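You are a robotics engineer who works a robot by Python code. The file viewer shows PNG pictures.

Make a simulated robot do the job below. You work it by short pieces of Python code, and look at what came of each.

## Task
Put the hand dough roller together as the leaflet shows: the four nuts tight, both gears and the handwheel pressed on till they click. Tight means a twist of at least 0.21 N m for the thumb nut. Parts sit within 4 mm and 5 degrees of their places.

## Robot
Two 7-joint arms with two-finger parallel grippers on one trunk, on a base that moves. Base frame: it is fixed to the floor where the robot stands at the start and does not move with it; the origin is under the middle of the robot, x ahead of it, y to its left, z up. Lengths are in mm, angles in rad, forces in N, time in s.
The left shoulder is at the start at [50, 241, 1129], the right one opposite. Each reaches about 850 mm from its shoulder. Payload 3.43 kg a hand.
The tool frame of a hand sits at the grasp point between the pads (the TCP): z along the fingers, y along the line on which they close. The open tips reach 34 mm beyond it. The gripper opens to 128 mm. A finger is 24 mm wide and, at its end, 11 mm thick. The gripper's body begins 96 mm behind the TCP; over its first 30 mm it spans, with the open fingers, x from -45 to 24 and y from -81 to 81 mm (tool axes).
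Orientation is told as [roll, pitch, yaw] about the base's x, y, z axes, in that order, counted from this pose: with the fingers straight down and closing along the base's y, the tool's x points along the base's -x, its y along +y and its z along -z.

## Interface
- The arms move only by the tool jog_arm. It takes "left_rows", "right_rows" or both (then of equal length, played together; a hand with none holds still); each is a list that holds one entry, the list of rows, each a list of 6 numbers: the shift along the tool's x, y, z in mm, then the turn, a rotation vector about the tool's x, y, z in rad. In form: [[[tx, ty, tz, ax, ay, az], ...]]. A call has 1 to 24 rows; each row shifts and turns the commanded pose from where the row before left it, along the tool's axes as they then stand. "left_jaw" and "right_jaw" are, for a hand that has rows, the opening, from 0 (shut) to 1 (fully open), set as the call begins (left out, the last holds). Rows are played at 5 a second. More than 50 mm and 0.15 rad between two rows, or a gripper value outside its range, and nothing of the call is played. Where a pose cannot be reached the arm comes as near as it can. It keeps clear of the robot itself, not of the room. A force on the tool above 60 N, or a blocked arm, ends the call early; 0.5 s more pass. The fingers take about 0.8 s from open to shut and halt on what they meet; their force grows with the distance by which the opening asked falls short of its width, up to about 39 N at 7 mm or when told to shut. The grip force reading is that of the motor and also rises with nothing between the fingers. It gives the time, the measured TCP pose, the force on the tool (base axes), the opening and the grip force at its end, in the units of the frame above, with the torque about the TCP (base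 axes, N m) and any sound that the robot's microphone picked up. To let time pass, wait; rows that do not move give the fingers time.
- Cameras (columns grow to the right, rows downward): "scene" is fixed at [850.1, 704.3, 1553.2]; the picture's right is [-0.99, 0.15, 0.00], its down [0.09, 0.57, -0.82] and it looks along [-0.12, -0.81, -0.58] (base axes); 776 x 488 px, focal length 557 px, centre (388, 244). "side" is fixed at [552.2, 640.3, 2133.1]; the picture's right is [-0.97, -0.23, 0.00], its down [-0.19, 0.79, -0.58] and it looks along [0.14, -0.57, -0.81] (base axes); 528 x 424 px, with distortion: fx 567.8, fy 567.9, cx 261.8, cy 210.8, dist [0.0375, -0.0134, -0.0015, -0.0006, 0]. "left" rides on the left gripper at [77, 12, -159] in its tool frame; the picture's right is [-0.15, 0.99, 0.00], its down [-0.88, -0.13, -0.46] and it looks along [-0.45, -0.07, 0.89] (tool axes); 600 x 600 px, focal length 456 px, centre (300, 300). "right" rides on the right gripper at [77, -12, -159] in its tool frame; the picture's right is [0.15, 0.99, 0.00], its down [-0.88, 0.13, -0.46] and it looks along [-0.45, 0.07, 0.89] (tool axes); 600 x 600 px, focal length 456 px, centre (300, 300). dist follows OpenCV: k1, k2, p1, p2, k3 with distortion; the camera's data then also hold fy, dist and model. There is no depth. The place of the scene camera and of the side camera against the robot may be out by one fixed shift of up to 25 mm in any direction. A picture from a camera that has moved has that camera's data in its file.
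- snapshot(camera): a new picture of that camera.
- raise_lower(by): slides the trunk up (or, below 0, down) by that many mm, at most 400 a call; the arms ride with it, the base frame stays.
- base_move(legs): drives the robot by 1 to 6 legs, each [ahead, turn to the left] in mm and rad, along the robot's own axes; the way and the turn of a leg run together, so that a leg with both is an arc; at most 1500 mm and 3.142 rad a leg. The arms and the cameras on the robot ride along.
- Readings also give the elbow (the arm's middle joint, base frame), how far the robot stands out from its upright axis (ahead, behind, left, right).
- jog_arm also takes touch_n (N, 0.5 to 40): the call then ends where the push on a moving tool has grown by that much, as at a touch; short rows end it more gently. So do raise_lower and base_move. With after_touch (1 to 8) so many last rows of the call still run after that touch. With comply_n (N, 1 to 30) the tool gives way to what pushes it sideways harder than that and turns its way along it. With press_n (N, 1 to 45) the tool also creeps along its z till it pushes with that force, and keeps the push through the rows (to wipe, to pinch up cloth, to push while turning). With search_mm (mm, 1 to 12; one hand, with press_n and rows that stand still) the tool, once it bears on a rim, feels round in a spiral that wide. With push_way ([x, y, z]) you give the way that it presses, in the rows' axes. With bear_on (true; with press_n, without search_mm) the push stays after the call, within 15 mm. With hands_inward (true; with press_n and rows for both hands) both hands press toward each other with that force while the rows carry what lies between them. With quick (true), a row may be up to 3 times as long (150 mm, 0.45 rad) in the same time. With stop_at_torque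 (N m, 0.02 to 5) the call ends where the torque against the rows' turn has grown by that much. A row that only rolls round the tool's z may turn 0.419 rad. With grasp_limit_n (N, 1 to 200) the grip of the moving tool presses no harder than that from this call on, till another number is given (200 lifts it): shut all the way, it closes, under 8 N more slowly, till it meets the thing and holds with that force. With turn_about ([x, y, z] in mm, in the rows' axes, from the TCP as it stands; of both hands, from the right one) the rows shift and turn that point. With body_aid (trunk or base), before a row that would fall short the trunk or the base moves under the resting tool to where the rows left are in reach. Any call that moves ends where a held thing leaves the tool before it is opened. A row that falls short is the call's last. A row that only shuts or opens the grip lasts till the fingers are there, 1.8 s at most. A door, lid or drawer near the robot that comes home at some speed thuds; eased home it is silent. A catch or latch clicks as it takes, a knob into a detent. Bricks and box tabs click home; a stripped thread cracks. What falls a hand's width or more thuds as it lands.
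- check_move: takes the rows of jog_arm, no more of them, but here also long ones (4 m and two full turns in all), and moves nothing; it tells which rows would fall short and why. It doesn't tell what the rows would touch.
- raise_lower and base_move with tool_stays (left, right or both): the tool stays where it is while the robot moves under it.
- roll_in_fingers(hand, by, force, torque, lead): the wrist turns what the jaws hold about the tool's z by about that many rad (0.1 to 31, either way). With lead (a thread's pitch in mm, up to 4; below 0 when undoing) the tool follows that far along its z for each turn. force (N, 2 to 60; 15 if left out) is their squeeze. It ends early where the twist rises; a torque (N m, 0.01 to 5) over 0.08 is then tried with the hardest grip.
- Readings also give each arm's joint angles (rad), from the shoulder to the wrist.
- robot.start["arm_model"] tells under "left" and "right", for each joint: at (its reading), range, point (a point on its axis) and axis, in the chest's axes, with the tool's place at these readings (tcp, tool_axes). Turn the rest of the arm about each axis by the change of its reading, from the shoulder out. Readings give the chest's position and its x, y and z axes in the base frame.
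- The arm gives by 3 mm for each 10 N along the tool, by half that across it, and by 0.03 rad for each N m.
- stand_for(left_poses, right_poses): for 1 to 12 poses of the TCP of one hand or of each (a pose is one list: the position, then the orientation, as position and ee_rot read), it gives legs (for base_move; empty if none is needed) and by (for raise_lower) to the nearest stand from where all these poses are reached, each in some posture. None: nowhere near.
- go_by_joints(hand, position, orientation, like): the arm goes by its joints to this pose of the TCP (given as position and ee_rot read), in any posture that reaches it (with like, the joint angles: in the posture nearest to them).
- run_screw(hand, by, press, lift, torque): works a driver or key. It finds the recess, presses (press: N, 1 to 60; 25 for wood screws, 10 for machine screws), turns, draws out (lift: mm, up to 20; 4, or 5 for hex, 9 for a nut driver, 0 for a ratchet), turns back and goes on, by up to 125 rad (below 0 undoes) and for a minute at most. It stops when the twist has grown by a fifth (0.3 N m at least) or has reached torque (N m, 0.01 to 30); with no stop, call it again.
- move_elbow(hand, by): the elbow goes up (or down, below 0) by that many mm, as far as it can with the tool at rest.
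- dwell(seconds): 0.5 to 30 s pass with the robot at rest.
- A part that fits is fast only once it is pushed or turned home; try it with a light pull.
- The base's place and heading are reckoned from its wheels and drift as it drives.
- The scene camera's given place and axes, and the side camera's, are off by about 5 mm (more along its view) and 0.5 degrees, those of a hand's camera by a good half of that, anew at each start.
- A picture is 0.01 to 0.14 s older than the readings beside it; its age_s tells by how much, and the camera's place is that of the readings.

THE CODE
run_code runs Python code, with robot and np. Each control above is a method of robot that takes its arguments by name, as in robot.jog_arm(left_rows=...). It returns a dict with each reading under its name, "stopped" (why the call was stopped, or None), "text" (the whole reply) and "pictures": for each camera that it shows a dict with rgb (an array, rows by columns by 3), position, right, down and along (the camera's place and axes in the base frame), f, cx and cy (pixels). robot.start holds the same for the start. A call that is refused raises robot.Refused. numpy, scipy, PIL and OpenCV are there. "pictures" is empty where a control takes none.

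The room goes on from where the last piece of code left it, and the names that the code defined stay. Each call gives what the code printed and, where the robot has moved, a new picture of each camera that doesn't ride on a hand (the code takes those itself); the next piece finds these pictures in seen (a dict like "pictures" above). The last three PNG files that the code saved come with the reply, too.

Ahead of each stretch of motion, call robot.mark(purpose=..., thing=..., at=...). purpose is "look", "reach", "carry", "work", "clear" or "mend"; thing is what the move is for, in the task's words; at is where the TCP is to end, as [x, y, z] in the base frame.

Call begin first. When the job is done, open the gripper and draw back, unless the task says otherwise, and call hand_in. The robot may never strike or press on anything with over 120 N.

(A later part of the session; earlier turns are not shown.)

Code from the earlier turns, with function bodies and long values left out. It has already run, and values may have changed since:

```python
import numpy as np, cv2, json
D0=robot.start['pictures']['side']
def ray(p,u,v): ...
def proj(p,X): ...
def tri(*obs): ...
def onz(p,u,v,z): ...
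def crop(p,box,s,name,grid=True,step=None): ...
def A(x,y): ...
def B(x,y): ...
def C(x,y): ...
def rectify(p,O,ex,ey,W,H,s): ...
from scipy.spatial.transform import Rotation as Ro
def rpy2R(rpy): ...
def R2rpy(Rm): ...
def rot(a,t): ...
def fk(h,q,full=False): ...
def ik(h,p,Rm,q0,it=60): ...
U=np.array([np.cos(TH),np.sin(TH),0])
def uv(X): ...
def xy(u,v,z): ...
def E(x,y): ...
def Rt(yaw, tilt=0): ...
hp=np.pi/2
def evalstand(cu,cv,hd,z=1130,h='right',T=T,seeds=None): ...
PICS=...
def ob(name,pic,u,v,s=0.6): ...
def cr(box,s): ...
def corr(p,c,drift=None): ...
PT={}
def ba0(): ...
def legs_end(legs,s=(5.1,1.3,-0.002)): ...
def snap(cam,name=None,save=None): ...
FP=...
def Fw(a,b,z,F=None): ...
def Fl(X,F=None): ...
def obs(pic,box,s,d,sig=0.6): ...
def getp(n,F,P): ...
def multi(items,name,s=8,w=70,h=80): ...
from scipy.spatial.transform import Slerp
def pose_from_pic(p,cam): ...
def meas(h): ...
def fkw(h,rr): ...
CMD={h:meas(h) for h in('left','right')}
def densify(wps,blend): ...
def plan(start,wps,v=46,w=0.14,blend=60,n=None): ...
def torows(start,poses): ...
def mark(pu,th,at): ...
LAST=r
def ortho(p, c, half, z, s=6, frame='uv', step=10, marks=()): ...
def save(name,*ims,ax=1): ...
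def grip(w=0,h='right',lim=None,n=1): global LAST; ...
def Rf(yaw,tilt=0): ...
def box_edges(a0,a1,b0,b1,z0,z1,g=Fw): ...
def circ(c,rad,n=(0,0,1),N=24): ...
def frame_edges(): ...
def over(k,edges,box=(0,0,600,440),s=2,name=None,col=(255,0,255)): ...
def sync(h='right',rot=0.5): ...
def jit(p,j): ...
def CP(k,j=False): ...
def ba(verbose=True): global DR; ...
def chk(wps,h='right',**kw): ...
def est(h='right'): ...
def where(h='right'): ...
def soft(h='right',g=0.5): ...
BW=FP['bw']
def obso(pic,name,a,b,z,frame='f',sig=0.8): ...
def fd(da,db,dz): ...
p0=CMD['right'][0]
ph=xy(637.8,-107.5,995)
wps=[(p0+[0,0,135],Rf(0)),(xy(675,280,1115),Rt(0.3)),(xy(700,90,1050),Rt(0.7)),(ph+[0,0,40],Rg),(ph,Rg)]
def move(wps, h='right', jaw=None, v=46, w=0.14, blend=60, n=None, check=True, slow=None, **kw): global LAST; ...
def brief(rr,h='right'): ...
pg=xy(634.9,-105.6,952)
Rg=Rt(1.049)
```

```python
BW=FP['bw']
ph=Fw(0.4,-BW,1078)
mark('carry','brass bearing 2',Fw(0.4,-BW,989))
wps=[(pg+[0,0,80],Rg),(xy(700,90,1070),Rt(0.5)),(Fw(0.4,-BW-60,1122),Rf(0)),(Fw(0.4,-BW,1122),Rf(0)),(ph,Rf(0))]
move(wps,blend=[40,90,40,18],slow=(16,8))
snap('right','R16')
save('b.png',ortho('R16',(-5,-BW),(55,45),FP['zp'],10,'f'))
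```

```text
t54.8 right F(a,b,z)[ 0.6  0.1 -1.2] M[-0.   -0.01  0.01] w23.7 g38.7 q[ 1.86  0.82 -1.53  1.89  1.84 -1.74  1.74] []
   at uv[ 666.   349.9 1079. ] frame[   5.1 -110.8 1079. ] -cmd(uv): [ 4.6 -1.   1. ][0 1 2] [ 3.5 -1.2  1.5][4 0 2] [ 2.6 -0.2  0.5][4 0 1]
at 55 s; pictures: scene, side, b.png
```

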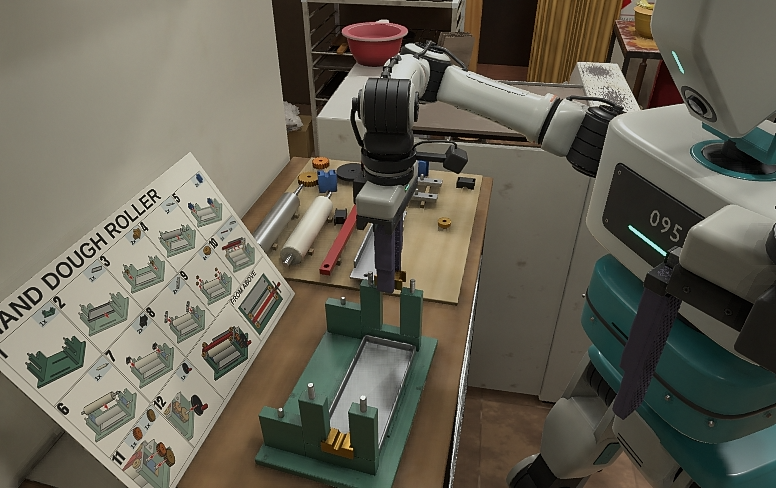

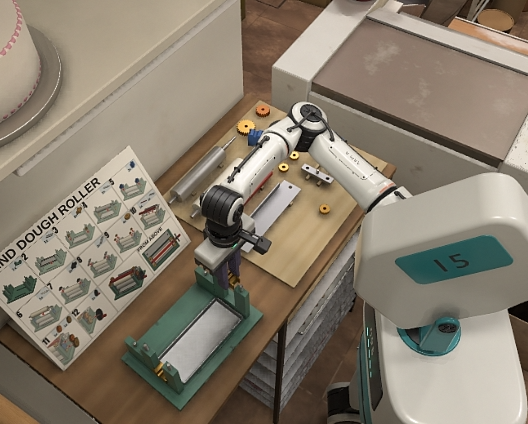

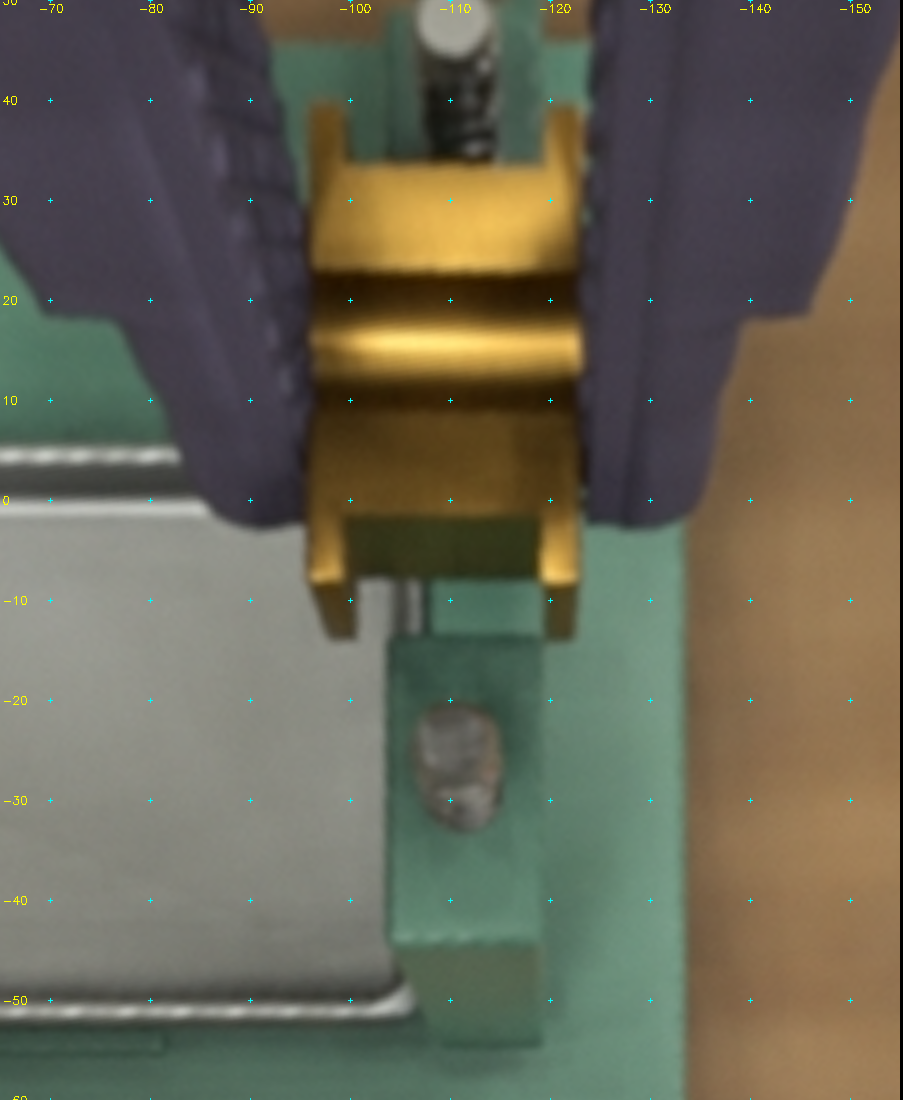

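```python
LAST=robot.dwell(seconds=1.0);brief(LAST);where()
snap('right','R17')
print(np.abs(PICS['R17']['rgb'].astype(int)-PICS['R16']['rgb']).mean(),Fl(CP('R17')['position']))
save('b.png',ortho('R17',(-5,-BW),(55,45),FP['zp'],10,'f'))
```

```text
t55.8 right F(a,b,z)[-0.2  0.5 -0.7] M[ 0.03  0.03 -0.01] w23.7 g39.0 q[ 1.86  0.82 -1.53  1.89  1.84 -1.74  1.74] []
   at uv[ 665.9  350.1 1079.1] frame[   5.  -110.5 1079.1] -cmd(uv): [ 4.6 -0.8  1.1][0 1 2] [ 3.5 -1.   1.6][4 0 2] [2.  0.5 0.7][5 0 3]
5.051013888888889 [ -73.52966599 -118.71226648 1236.61579848]
at 56 s; pictures: scene, side, b.png
```

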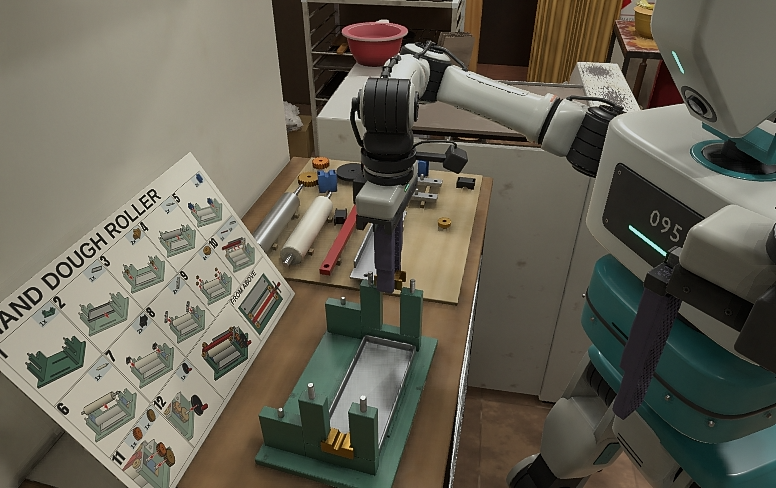

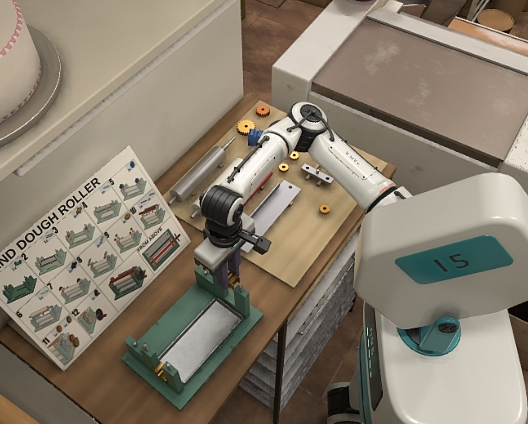

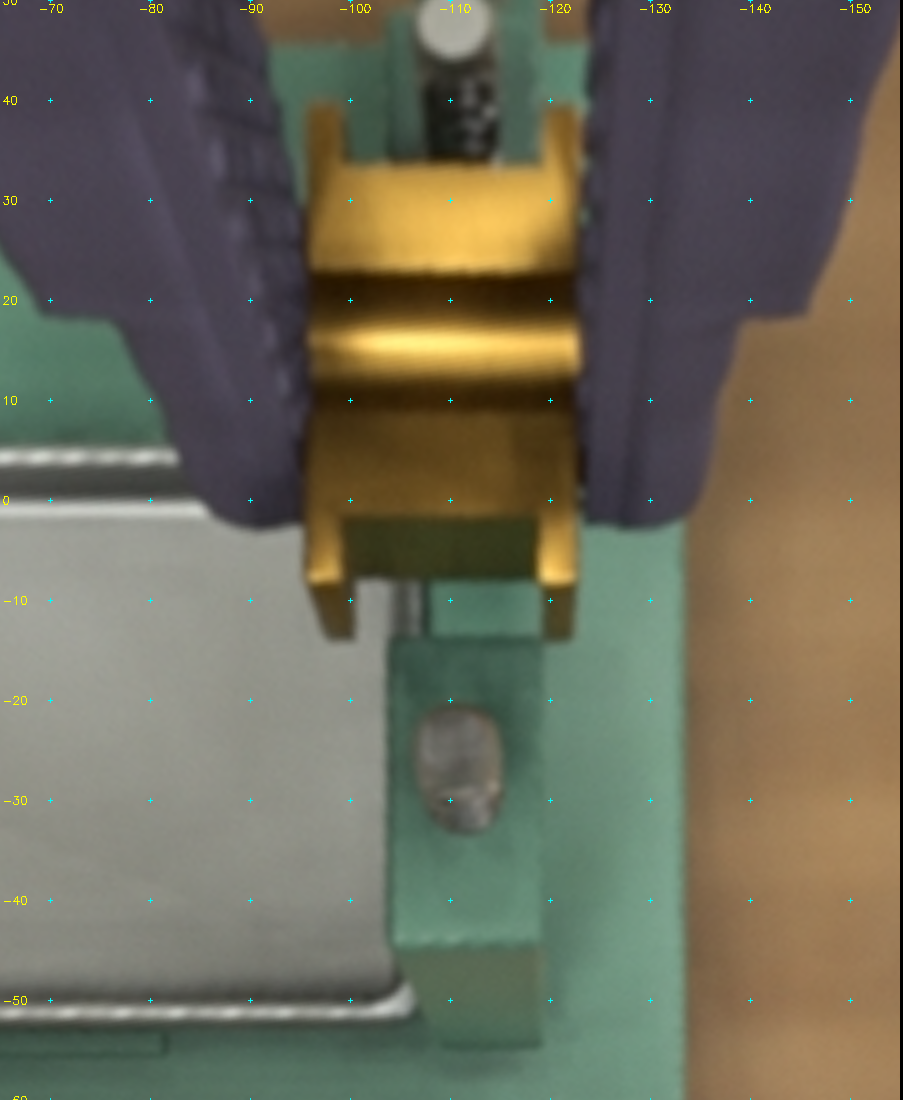

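```python
zp=FP['zp']
for n,a,b in (('=-pa,-bw+tw,zp',-44.2,-104.0),('=-pa,-bw-tw,zp',-44.2,-119.1),('=-sa,-bw+tw,zp',-13.6,-103.8),('=-sa,-bw-tw,zp',-13.6,-119.1),('=-st,-bw,zst',-24.8,-110.7),('=st,-bw,zst',47.6,-110.3),('=-pa,-bw-tw,zb',-54.8,-119.1)): obso('R17',n,a,b,zp)
def nudge(da,db,dz=0,h='right'):
    return (CMD[h][0]+fd(da,db,dz),CMD[h][1])
move([nudge(-3.0,-0.9,-3),nudge(-3.0,-0.9,-97)],v=9,blend=1.5,touch_n=7)
snap('right','R18');over('R18',frame_edges(),(150,60,450,420),3.4,'a.png');
```

```text
t60.5 right F(a,b,z)[1.9 0.9 0.4] M[ 0.   -0.08  0.02] w23.7 g39.4 q[ 1.7   0.85 -1.62  1.98  1.66 -1.58  1.77] ["stopped in row 13 (right hand): the force on the tool changed by as much as was asked; the commanded pose now lies on the row's line, as far along as the tool g"]
   at uv[662.1 348.7 987.6] frame[   1.2 -112.2  987.6] -cmd(uv): [ 3.7 -1.5  0. ][ 2 -3  3] [ 4.1 -0.1  0.1][ 5 -3  3] [ 3.8 -0.6  0.9][ 2 -2  2]
at 61 s; pictures: scene, side, a.png
```

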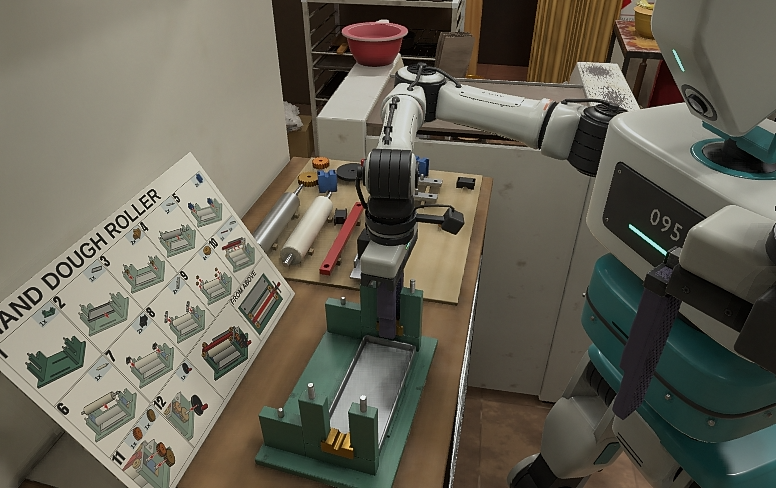

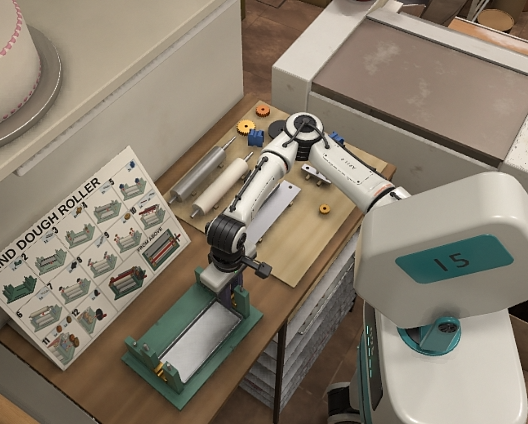

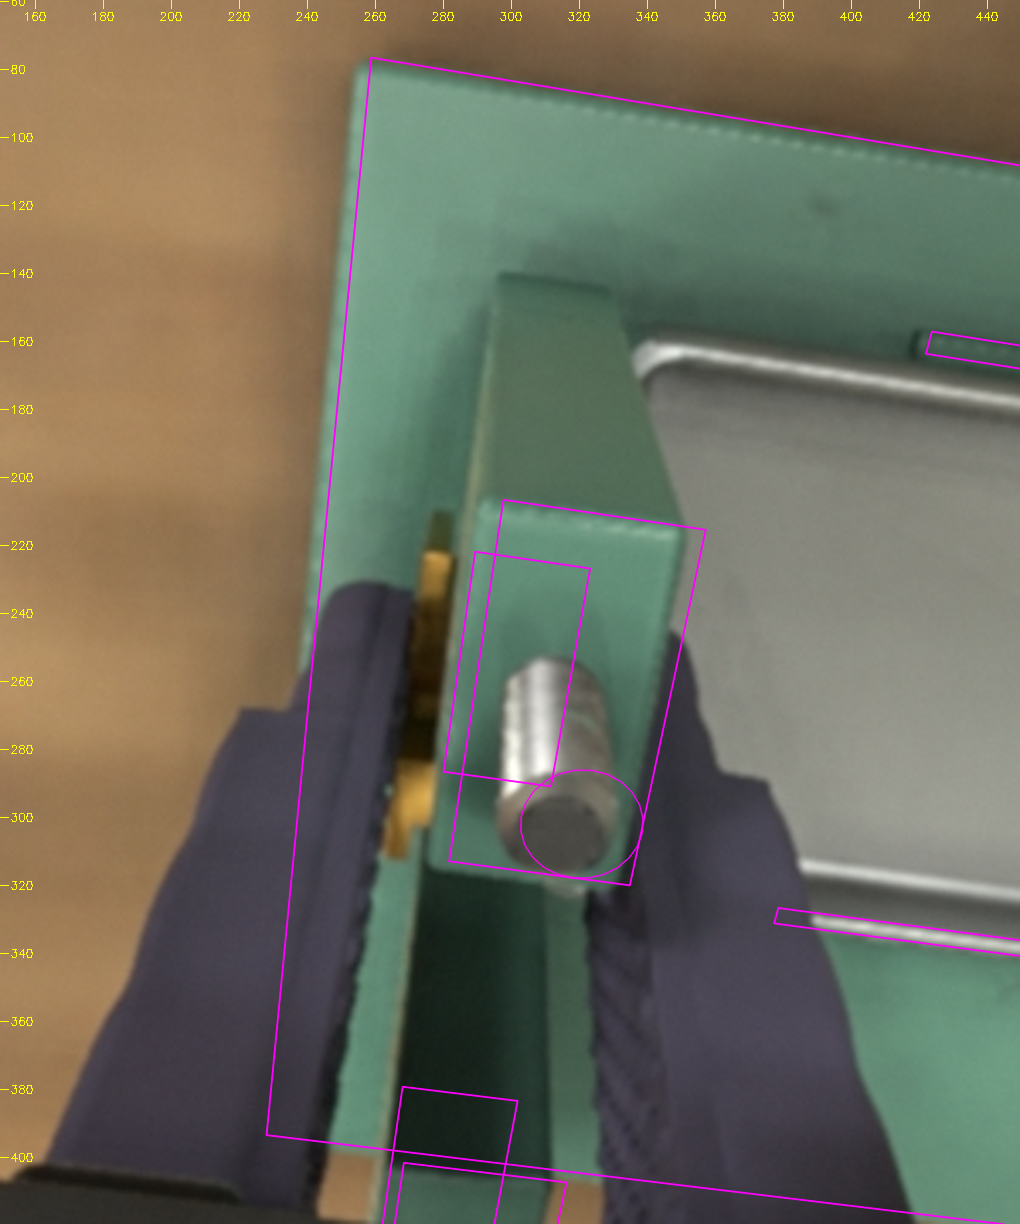

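```python
obs('R18',(150,60),3.4,{'=af,-bl,zb':(357,66),'=-pa,-bw-tw,zb':(499,273),'=-pa,-bw+tw,zb':(611,287),'=-pa,-bw-tw,zp':(479,503),'=-pa,-bw+tw,zp':(684,532),'=-st,-bw,zst':(563,834),'=-ra,-rb,zr':(917,346)},0.8)
ba()
print('wall foot',[uv(onz(CP('S0'),*p_,908)).round() for p_ in [(289,160),(241,217)]],[uv(onz(CP('D0'),*p_,908)).round() for p_ in [(243,95),(153,184)]])
o,d=ray(CP('D0'),120,85)
for uu in (1000,1030,1060): print('overhang edge if u=',uu,uv(o+d*(uu-o@U)/(d@U)).round())
for k,(a,b) in dict(steelR=(A(312,226),B(428,237)),whiteR=(A(452,262),B(514,314)),whiteL=(A(226,618),B(208,633)),blue1=(A(433,163),B(533,205)),blue2=(A(895,93),B(930,232))).items():
    X,r_=tri((CP('S0'),)+a[1:],(CP('D0'),)+b[1:]);print(k,uv(X).round(1),r_)
save('a.png',ortho('D0',(930,70),(110,190),945,3.4,step=20))
crop(D0,(0,0,280,220),4.5,'b.png')
```

```text
right [ 3.7272 -1.9614  1.017  -0.0033 -0.0093 -0.0023] drift [-0.6794 -2.8172  0.0109] rms 0.55
{'x': 790.1, 'y': 179.6, 'psi': -0.4302, 'zb': 920.6, 'bw': 110.1, 'tw': 7.6, 'sa': 15.9, 'pa': 46.5, 'zp': 1033.8, 'zs': 951.6, 'zsh': 982.7, 'ae': 105.9, 'st': 32.0, 'zst': 1055.5, 'ap': 77.8, 'zpin': 994.3, 'af': -69.6, 'ab': 108.9, 'bl': 139.6, 'ra': 46.3, 'rb': 59.6, 'zr': 925.6}
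  out ('=st,bw,zst', 'R1') [2.2 1.1]
  out ('=pa,bw-tw,zsh', 'R1') [ 2.  -2.2]
{'R11': [0.4, 0.1, 0.3], 'R12': [0.2, -0.2, 0.2], 'R13': [0.7, -0.4, -0.3], 'R17': [-1.1, 1.6, -0.4], 'R18': [0.3, 0.9, -0.1]}
wall foot [array([1072., -231.,  908.]), array([1070.,   50.,  908.])] [array([1074., -240.,  908.]), array([1062.,  184.,  908.])]
overhang edge if u= 1000 [1000.  252. 1344.]
overhang edge if u= 1030 [1030.  230. 1312.]
overhang edge if u= 1060 [1060.  208. 1281.]
steelR [969.2 -63.7 939.8] [0.4, 0.4]
whiteR [895.3 -45.1 941.3] [1.0, 1.0]
whiteL [893.  220.6 940.3] [0.5, 0.5]
blue1 [ 925.9 -106.6  955.7] [0.4, 0.4]
blue2 [ 731.6 -216.7  960.9] [0.4, 0.4]
at 61 s; pictures: a.png, b.png
```

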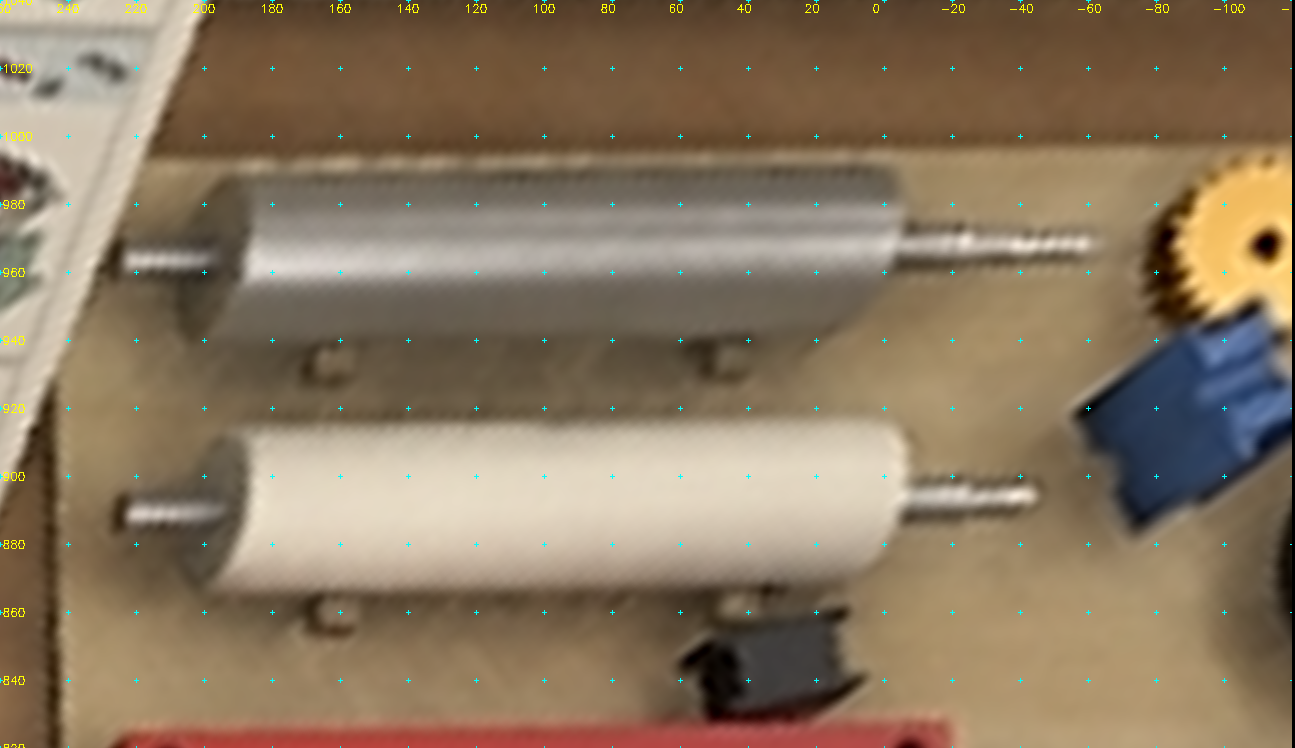

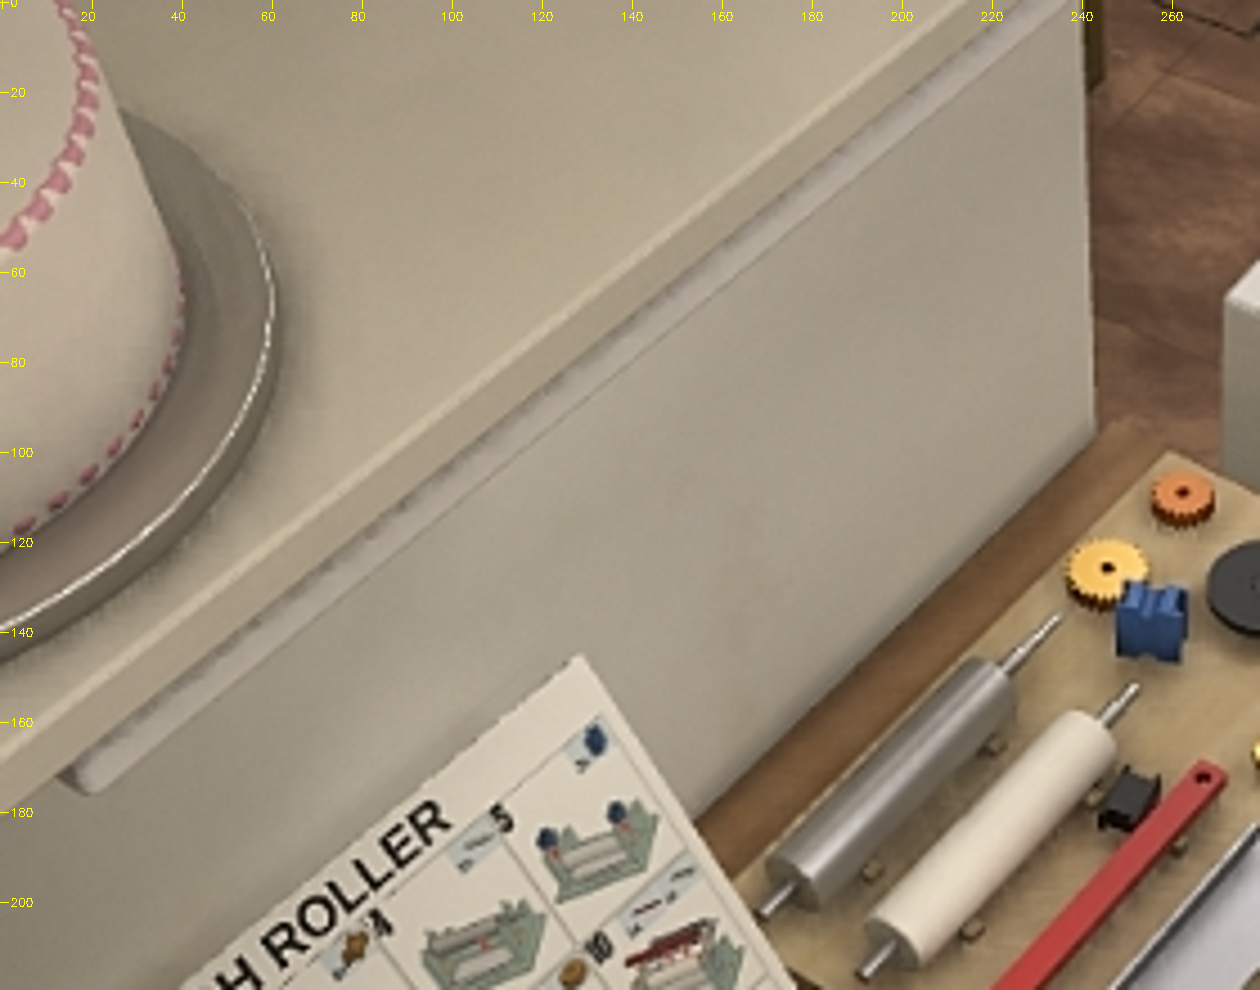

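```python
soft(g=0.85)
mark('clear','brass bearing 2',Fw(0,-BW,1110))
grip(34)
p0=CMD['right'][0]
mark('reach','steel roller',xy(968,95,960))
wps=[(p0+[0,0,130],CMD['right'][1]),(xy(780,210,1115),Rt(0.1)),(xy(915,90,1070),Rt(0.3))]
move(wps,blend=[30,70])
snap('right','R19','b.png')
save('a.png',ortho('R19',(930,50),(90,200),940.5,3.4,step=20))
```

```text
t61.3 right F(a,b,z)[ 0.4 -0.5 -0.7] M[ 0.   -0.01 -0.02] w33.6 g0.0 q[ 1.7   0.85 -1.62  1.99  1.66 -1.58  1.77] []
t64.4 right F(a,b,z)[-0.2 -0.5 -0.4] M[-0.01  0.    0.  ] w33.6 g0.0 q[ 1.8   1.15 -1.54  1.09  1.55 -1.83  0.24] []
   at uv[ 914.    91.1 1068.3] frame[ 265.2 -356.8 1068.3] -cmd(uv): [-1.   1.1 -1.7][ 0  2 -4] [-2.4 -0.1 -2.6][ 0  4 -7] [-3.5 -0.7 -3.1][ 1  5 -7]
at 64 s; pictures: scene, side, b.png, a.png
```

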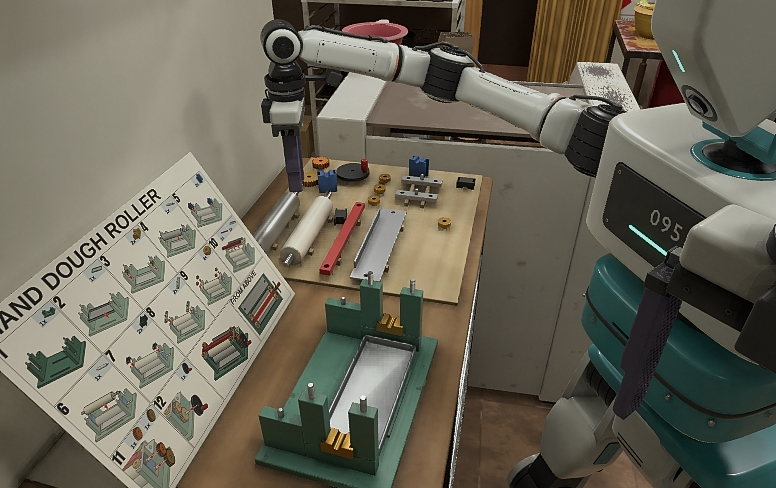

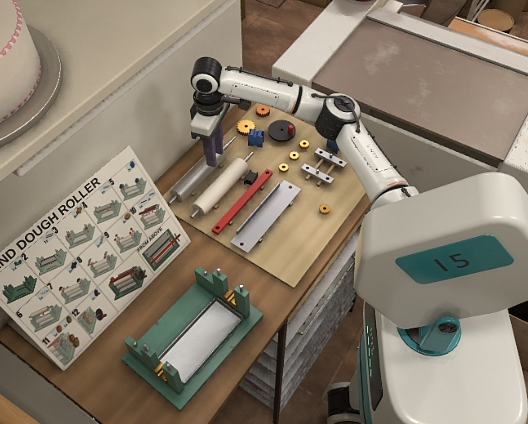

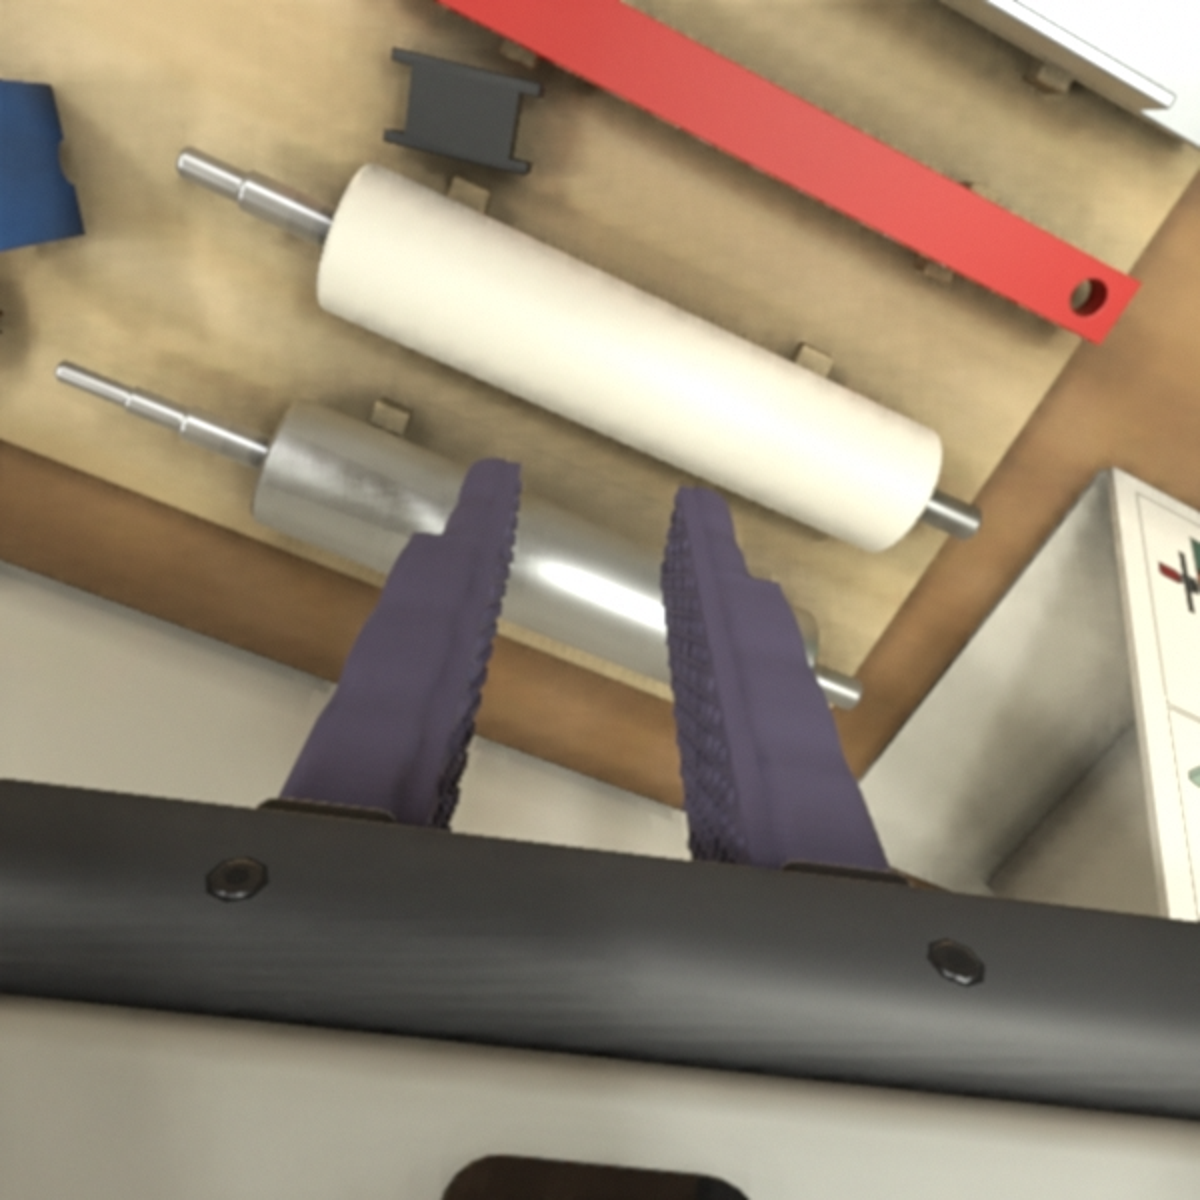

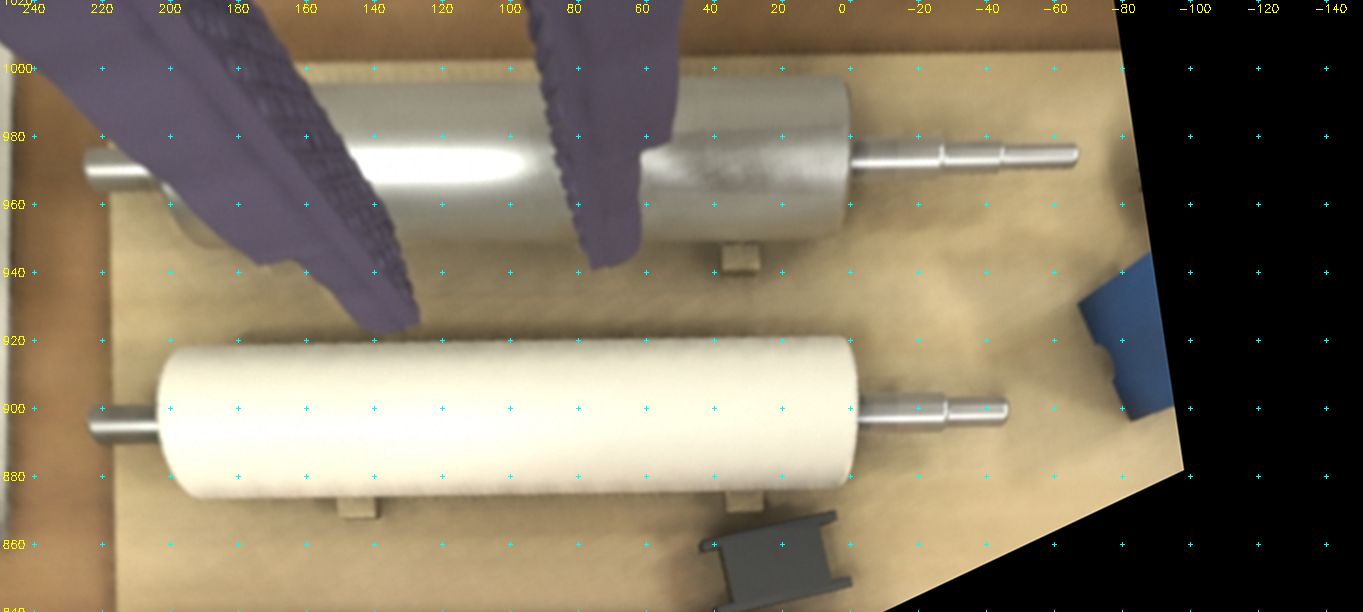

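```python
for k,(a,b) in dict(steelR=(A(312,226),B(428,237)),whiteR=(A(452,262),B(514,314)),whiteL=(A(226,618),B(208,633))).items():
    ob(k,'S0',a[1],a[2],1.2);ob(k,'D0',b[1],b[2],1.2)
obs('R19',(0,0),2,{'steelR':(59,370),'whiteR':(182,160),'whiteL':(975,522),'red2':(1089,297),'leafc':(1114,467)},0.8)
ba()
for k in('steelR','whiteR','whiteL','red2','leafc'): print(k,uv(PT[k]).round(1))
soft(g=0.7)
Rg=Rt(hp+0.0145);ph=xy(971,99,1012)
move([(ph+[0,0,20],Rg),(ph,Rg)],jaw=60,blend=20)
snap('right','R20','b.png')
save('a.png',ortho('R20',(950,90),(75,130),941.5,5,step=10))
```

```text
right [ 3.6978 -2.0035  0.9652 -0.0033 -0.0092 -0.0032] drift [-0.2147 -3.8774  0.0123] rms 0.55
{'x': 790.1, 'y': 179.6, 'psi': -0.4291, 'zb': 920.9, 'bw': 110.1, 'tw': 7.6, 'sa': 15.9, 'pa': 46.5, 'zp': 1034.0, 'zs': 951.9, 'zsh': 983.0, 'ae': 105.9, 'st': 32.0, 'zst': 1055.7, 'ap': 77.8, 'zpin': 994.6, 'af': -69.5, 'ab': 108.9, 'bl': 139.6, 'ra': 46.3, 'rb': 59.6, 'zr': 925.8}
  out ('=st,bw,zst', 'R1') [2.1 1.1]
  out ('=pa,bw-tw,zsh', 'R1') [ 2.  -2.3]
{'R12': [0.1, -0.1, 0.2], 'R13': [0.6, -0.4, -0.2], 'R17': [-0.9, 1.6, -0.4], 'R18': [0.5, 0.9, -0.1], 'R19': [-0.6, -0.2, -0.3]}
steelR [975.3 -68.6 937. ]
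whiteR [898.5 -46.3 940.4]
whiteL [893.  220.8 940.6]
red2 [818.7 208.4 940.3]
leafc [859.1 267.2 914. ]
t67.2 right F(a,b,z)[0.4 0.3 0.1] M[ 0.02  0.01 -0.01] w59.5 g0.1 q[ 1.68  0.93 -1.55  0.65  1.52 -1.69 -1.28] []
   at uv[ 971.3   99.2 1013. ] frame[ 321.7 -346.2 1013. ] -cmd(uv): [0.3 0.2 1. ][ 2 -1  2] [-0.5 -0.7  0.9][2 0 5] [-1.1 -0.9  1.6][3 1 4]
at 67 s; pictures: scene, side, b.png, a.png
```

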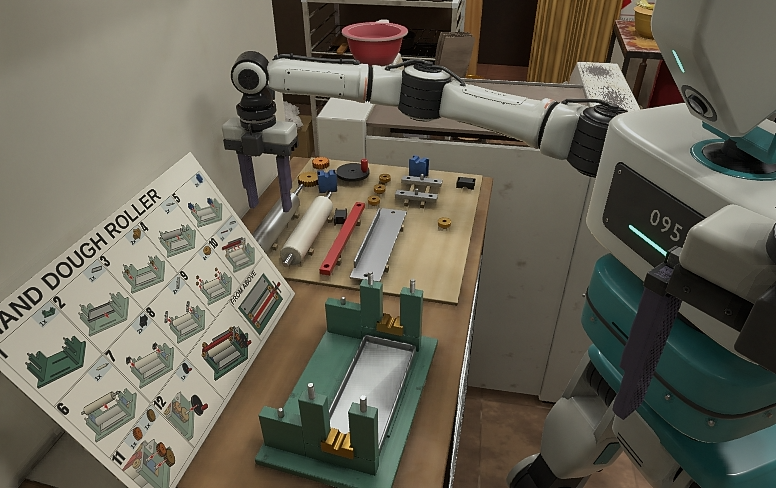

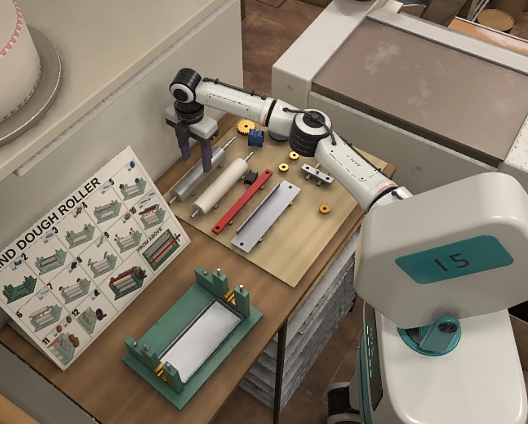

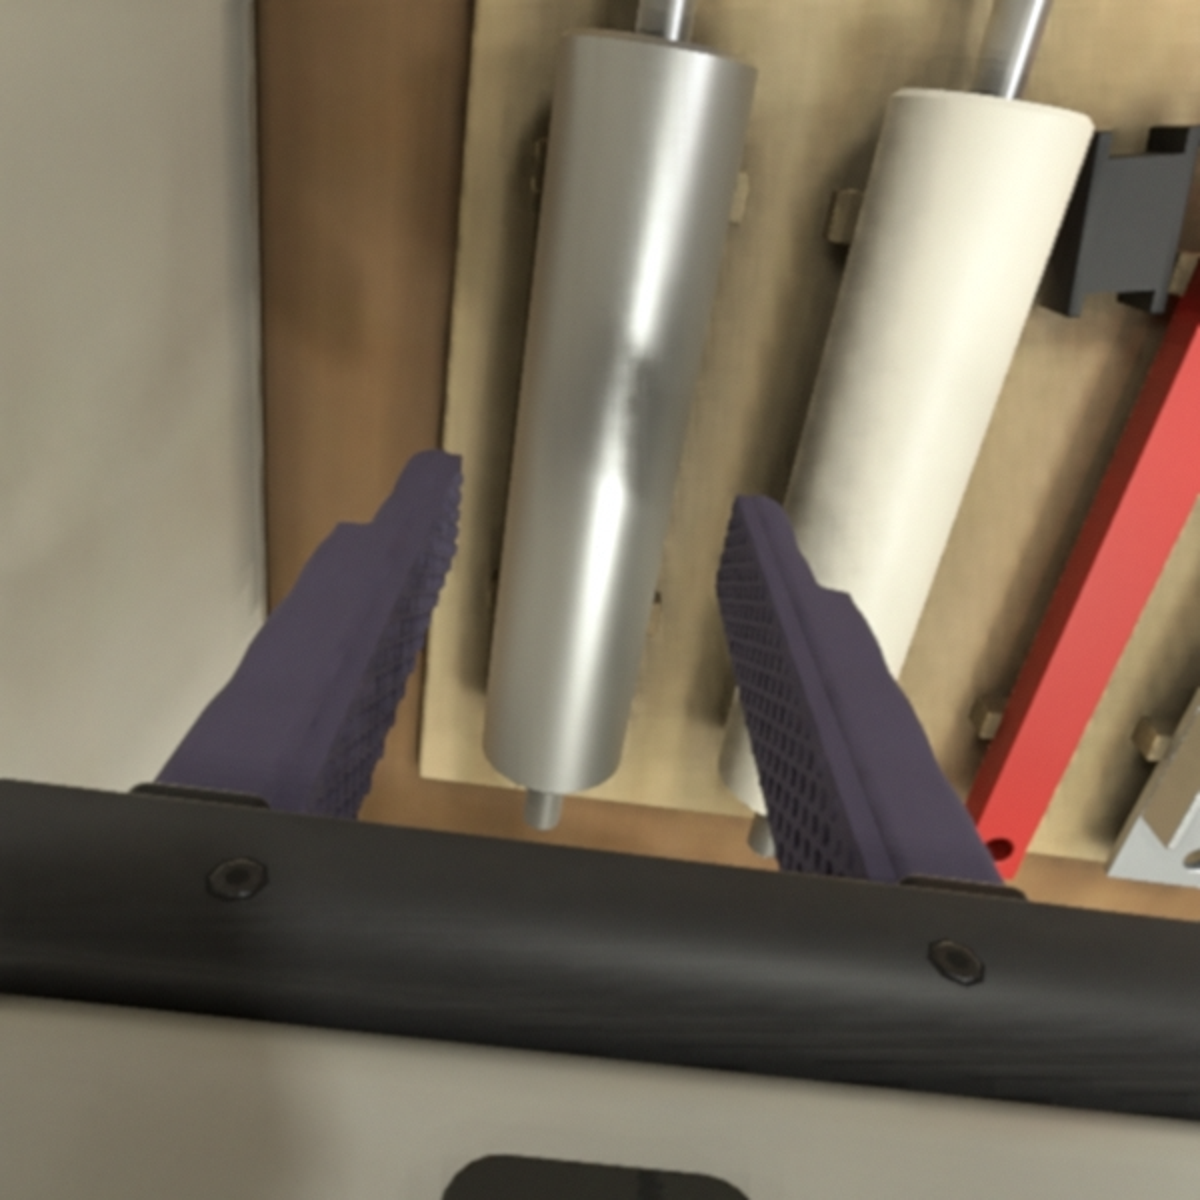

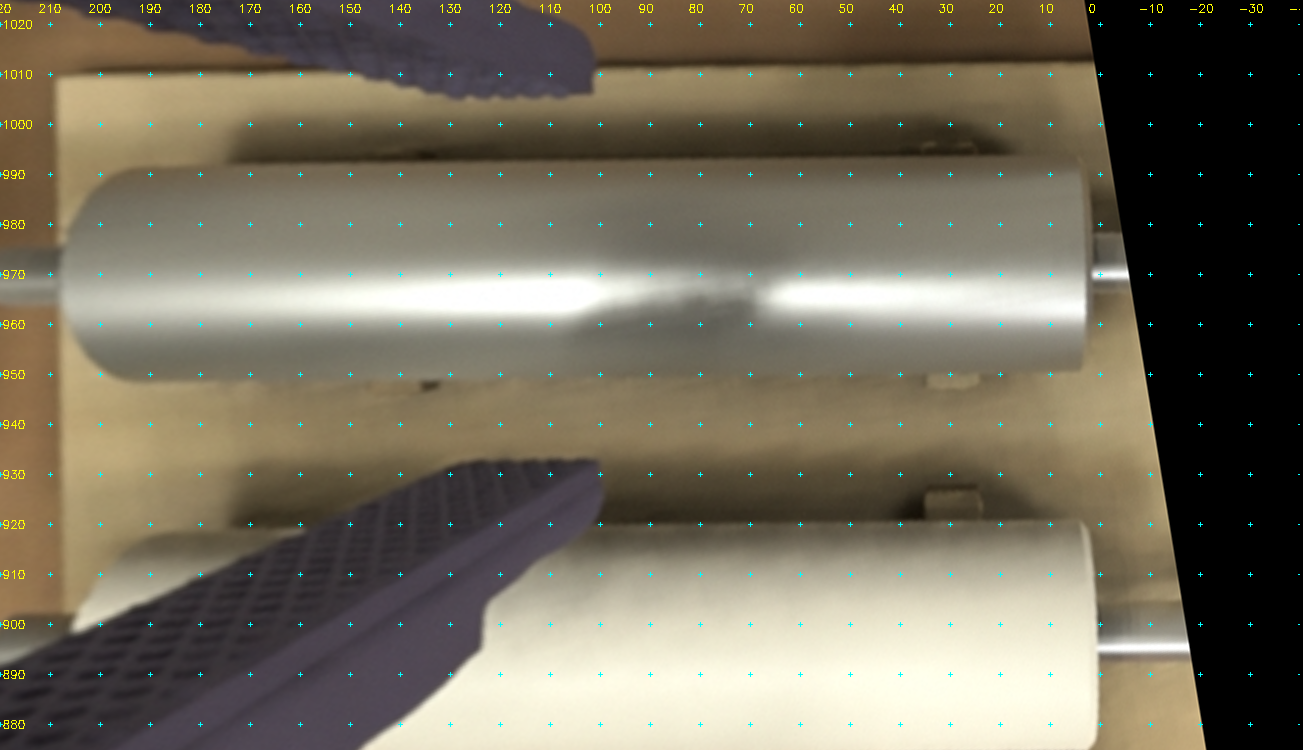

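```python
soft(g=0.6)
Rg=Rt(hp+0.011);pg=xy(971.4,97.5,961)
move([(pg+[0,0,30],Rg),(pg,Rg)],v=13,blend=10)
grip(0);where();snap('right','R21')
save('a.png',ortho('R21',(970,90),(45,130),940,5,step=10))
```

```text
t68.9 right F(a,b,z)[-0.1 -0.4 -0.3] M[-0.01 -0.04  0.02] w59.5 g0.0 q[ 1.58  0.94 -1.58  0.68  1.58 -1.58 -1.26] []
   at uv[972.   98.5 961.9] frame[ 322.4 -346.9  961.9] -cmd(uv): [0.6 1.  0.9][ 1  1 -4] [-1.6  0.9  2.4][ 0  1 -4] [-0.   1.   0.5][ 4  1 -3]
t70.1 right F(a,b,z)[-2.7  0.4  0.2] M[-0.06  0.09  0.01] w43.3 g39.1 q[ 1.58  0.95 -1.58  0.69  1.58 -1.58 -1.25] []
   at uv[970.3  99.2 960.9] frame[ 320.7 -346.3  960.9] -cmd(uv): [-1.1  1.7 -0.1][ 2 -1 -2] [-0.9  1.2  1.1][ 4  1 -1] [-1.2  0.2  0. ][ 2  2 -5]
at 70 s; pictures: scene, side, a.png
```

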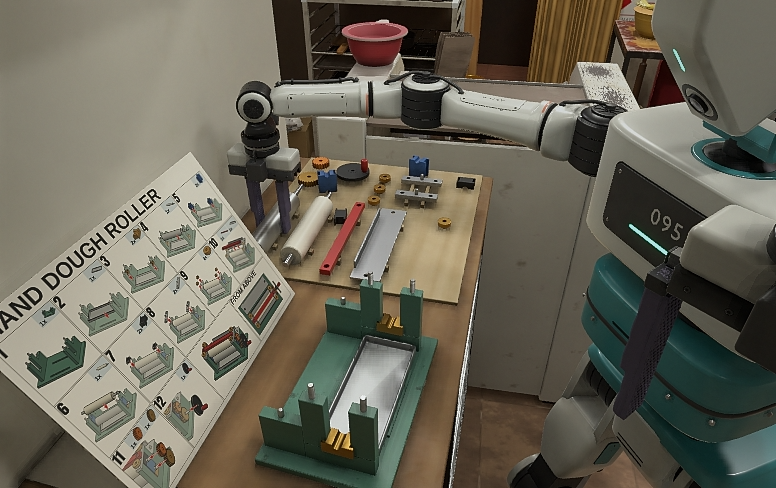

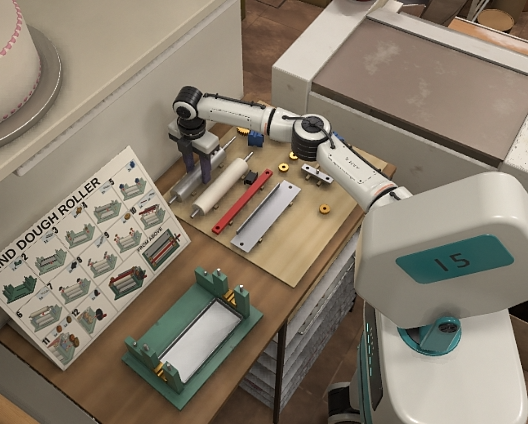

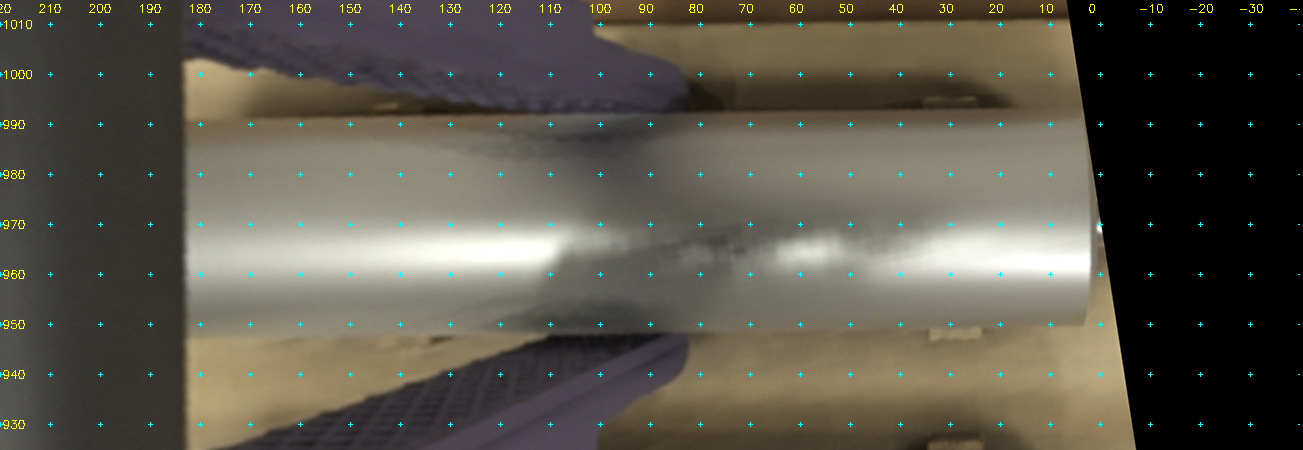

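```python
soft(g=0.5)
ph=Fw(0,1,1070)
mark('carry','steel roller',Fw(0,1,990))
wps=[(xy(968,97,1035),Rg),(xy(780,130,1122),Rf(hp)),(Fw(0,-120,1122),Rf(hp)),(Fw(0,1,1122),Rf(hp)),(ph,Rf(hp))]
move(wps,blend=[35,70,60,22],slow=(16,8),v=40)
snap('right','R22','b.png')
over('R22',frame_edges(),(100,0,500,440),2.8,'a.png');
```

```text
t75.0 right F(a,b,z)[ 0.5 -0.6 -7.6] M[ 0.04  0.01 -0.01] w43.3 g38.6 q[ 1.8   0.46 -1.54  1.54  1.78 -1.71  0.16] []
   at uv[ 668.3  462.2 1069.2] frame[   1.6    1.8 1069.2] -cmd(uv): [ 1.6  0.7 -0.8][0 0 2] [ 1.1  0.4 -0.3][1 3 2] [ 0.7 -0.  -0.1][0 2 3]
at 75 s; pictures: scene, side, b.png, a.png
```

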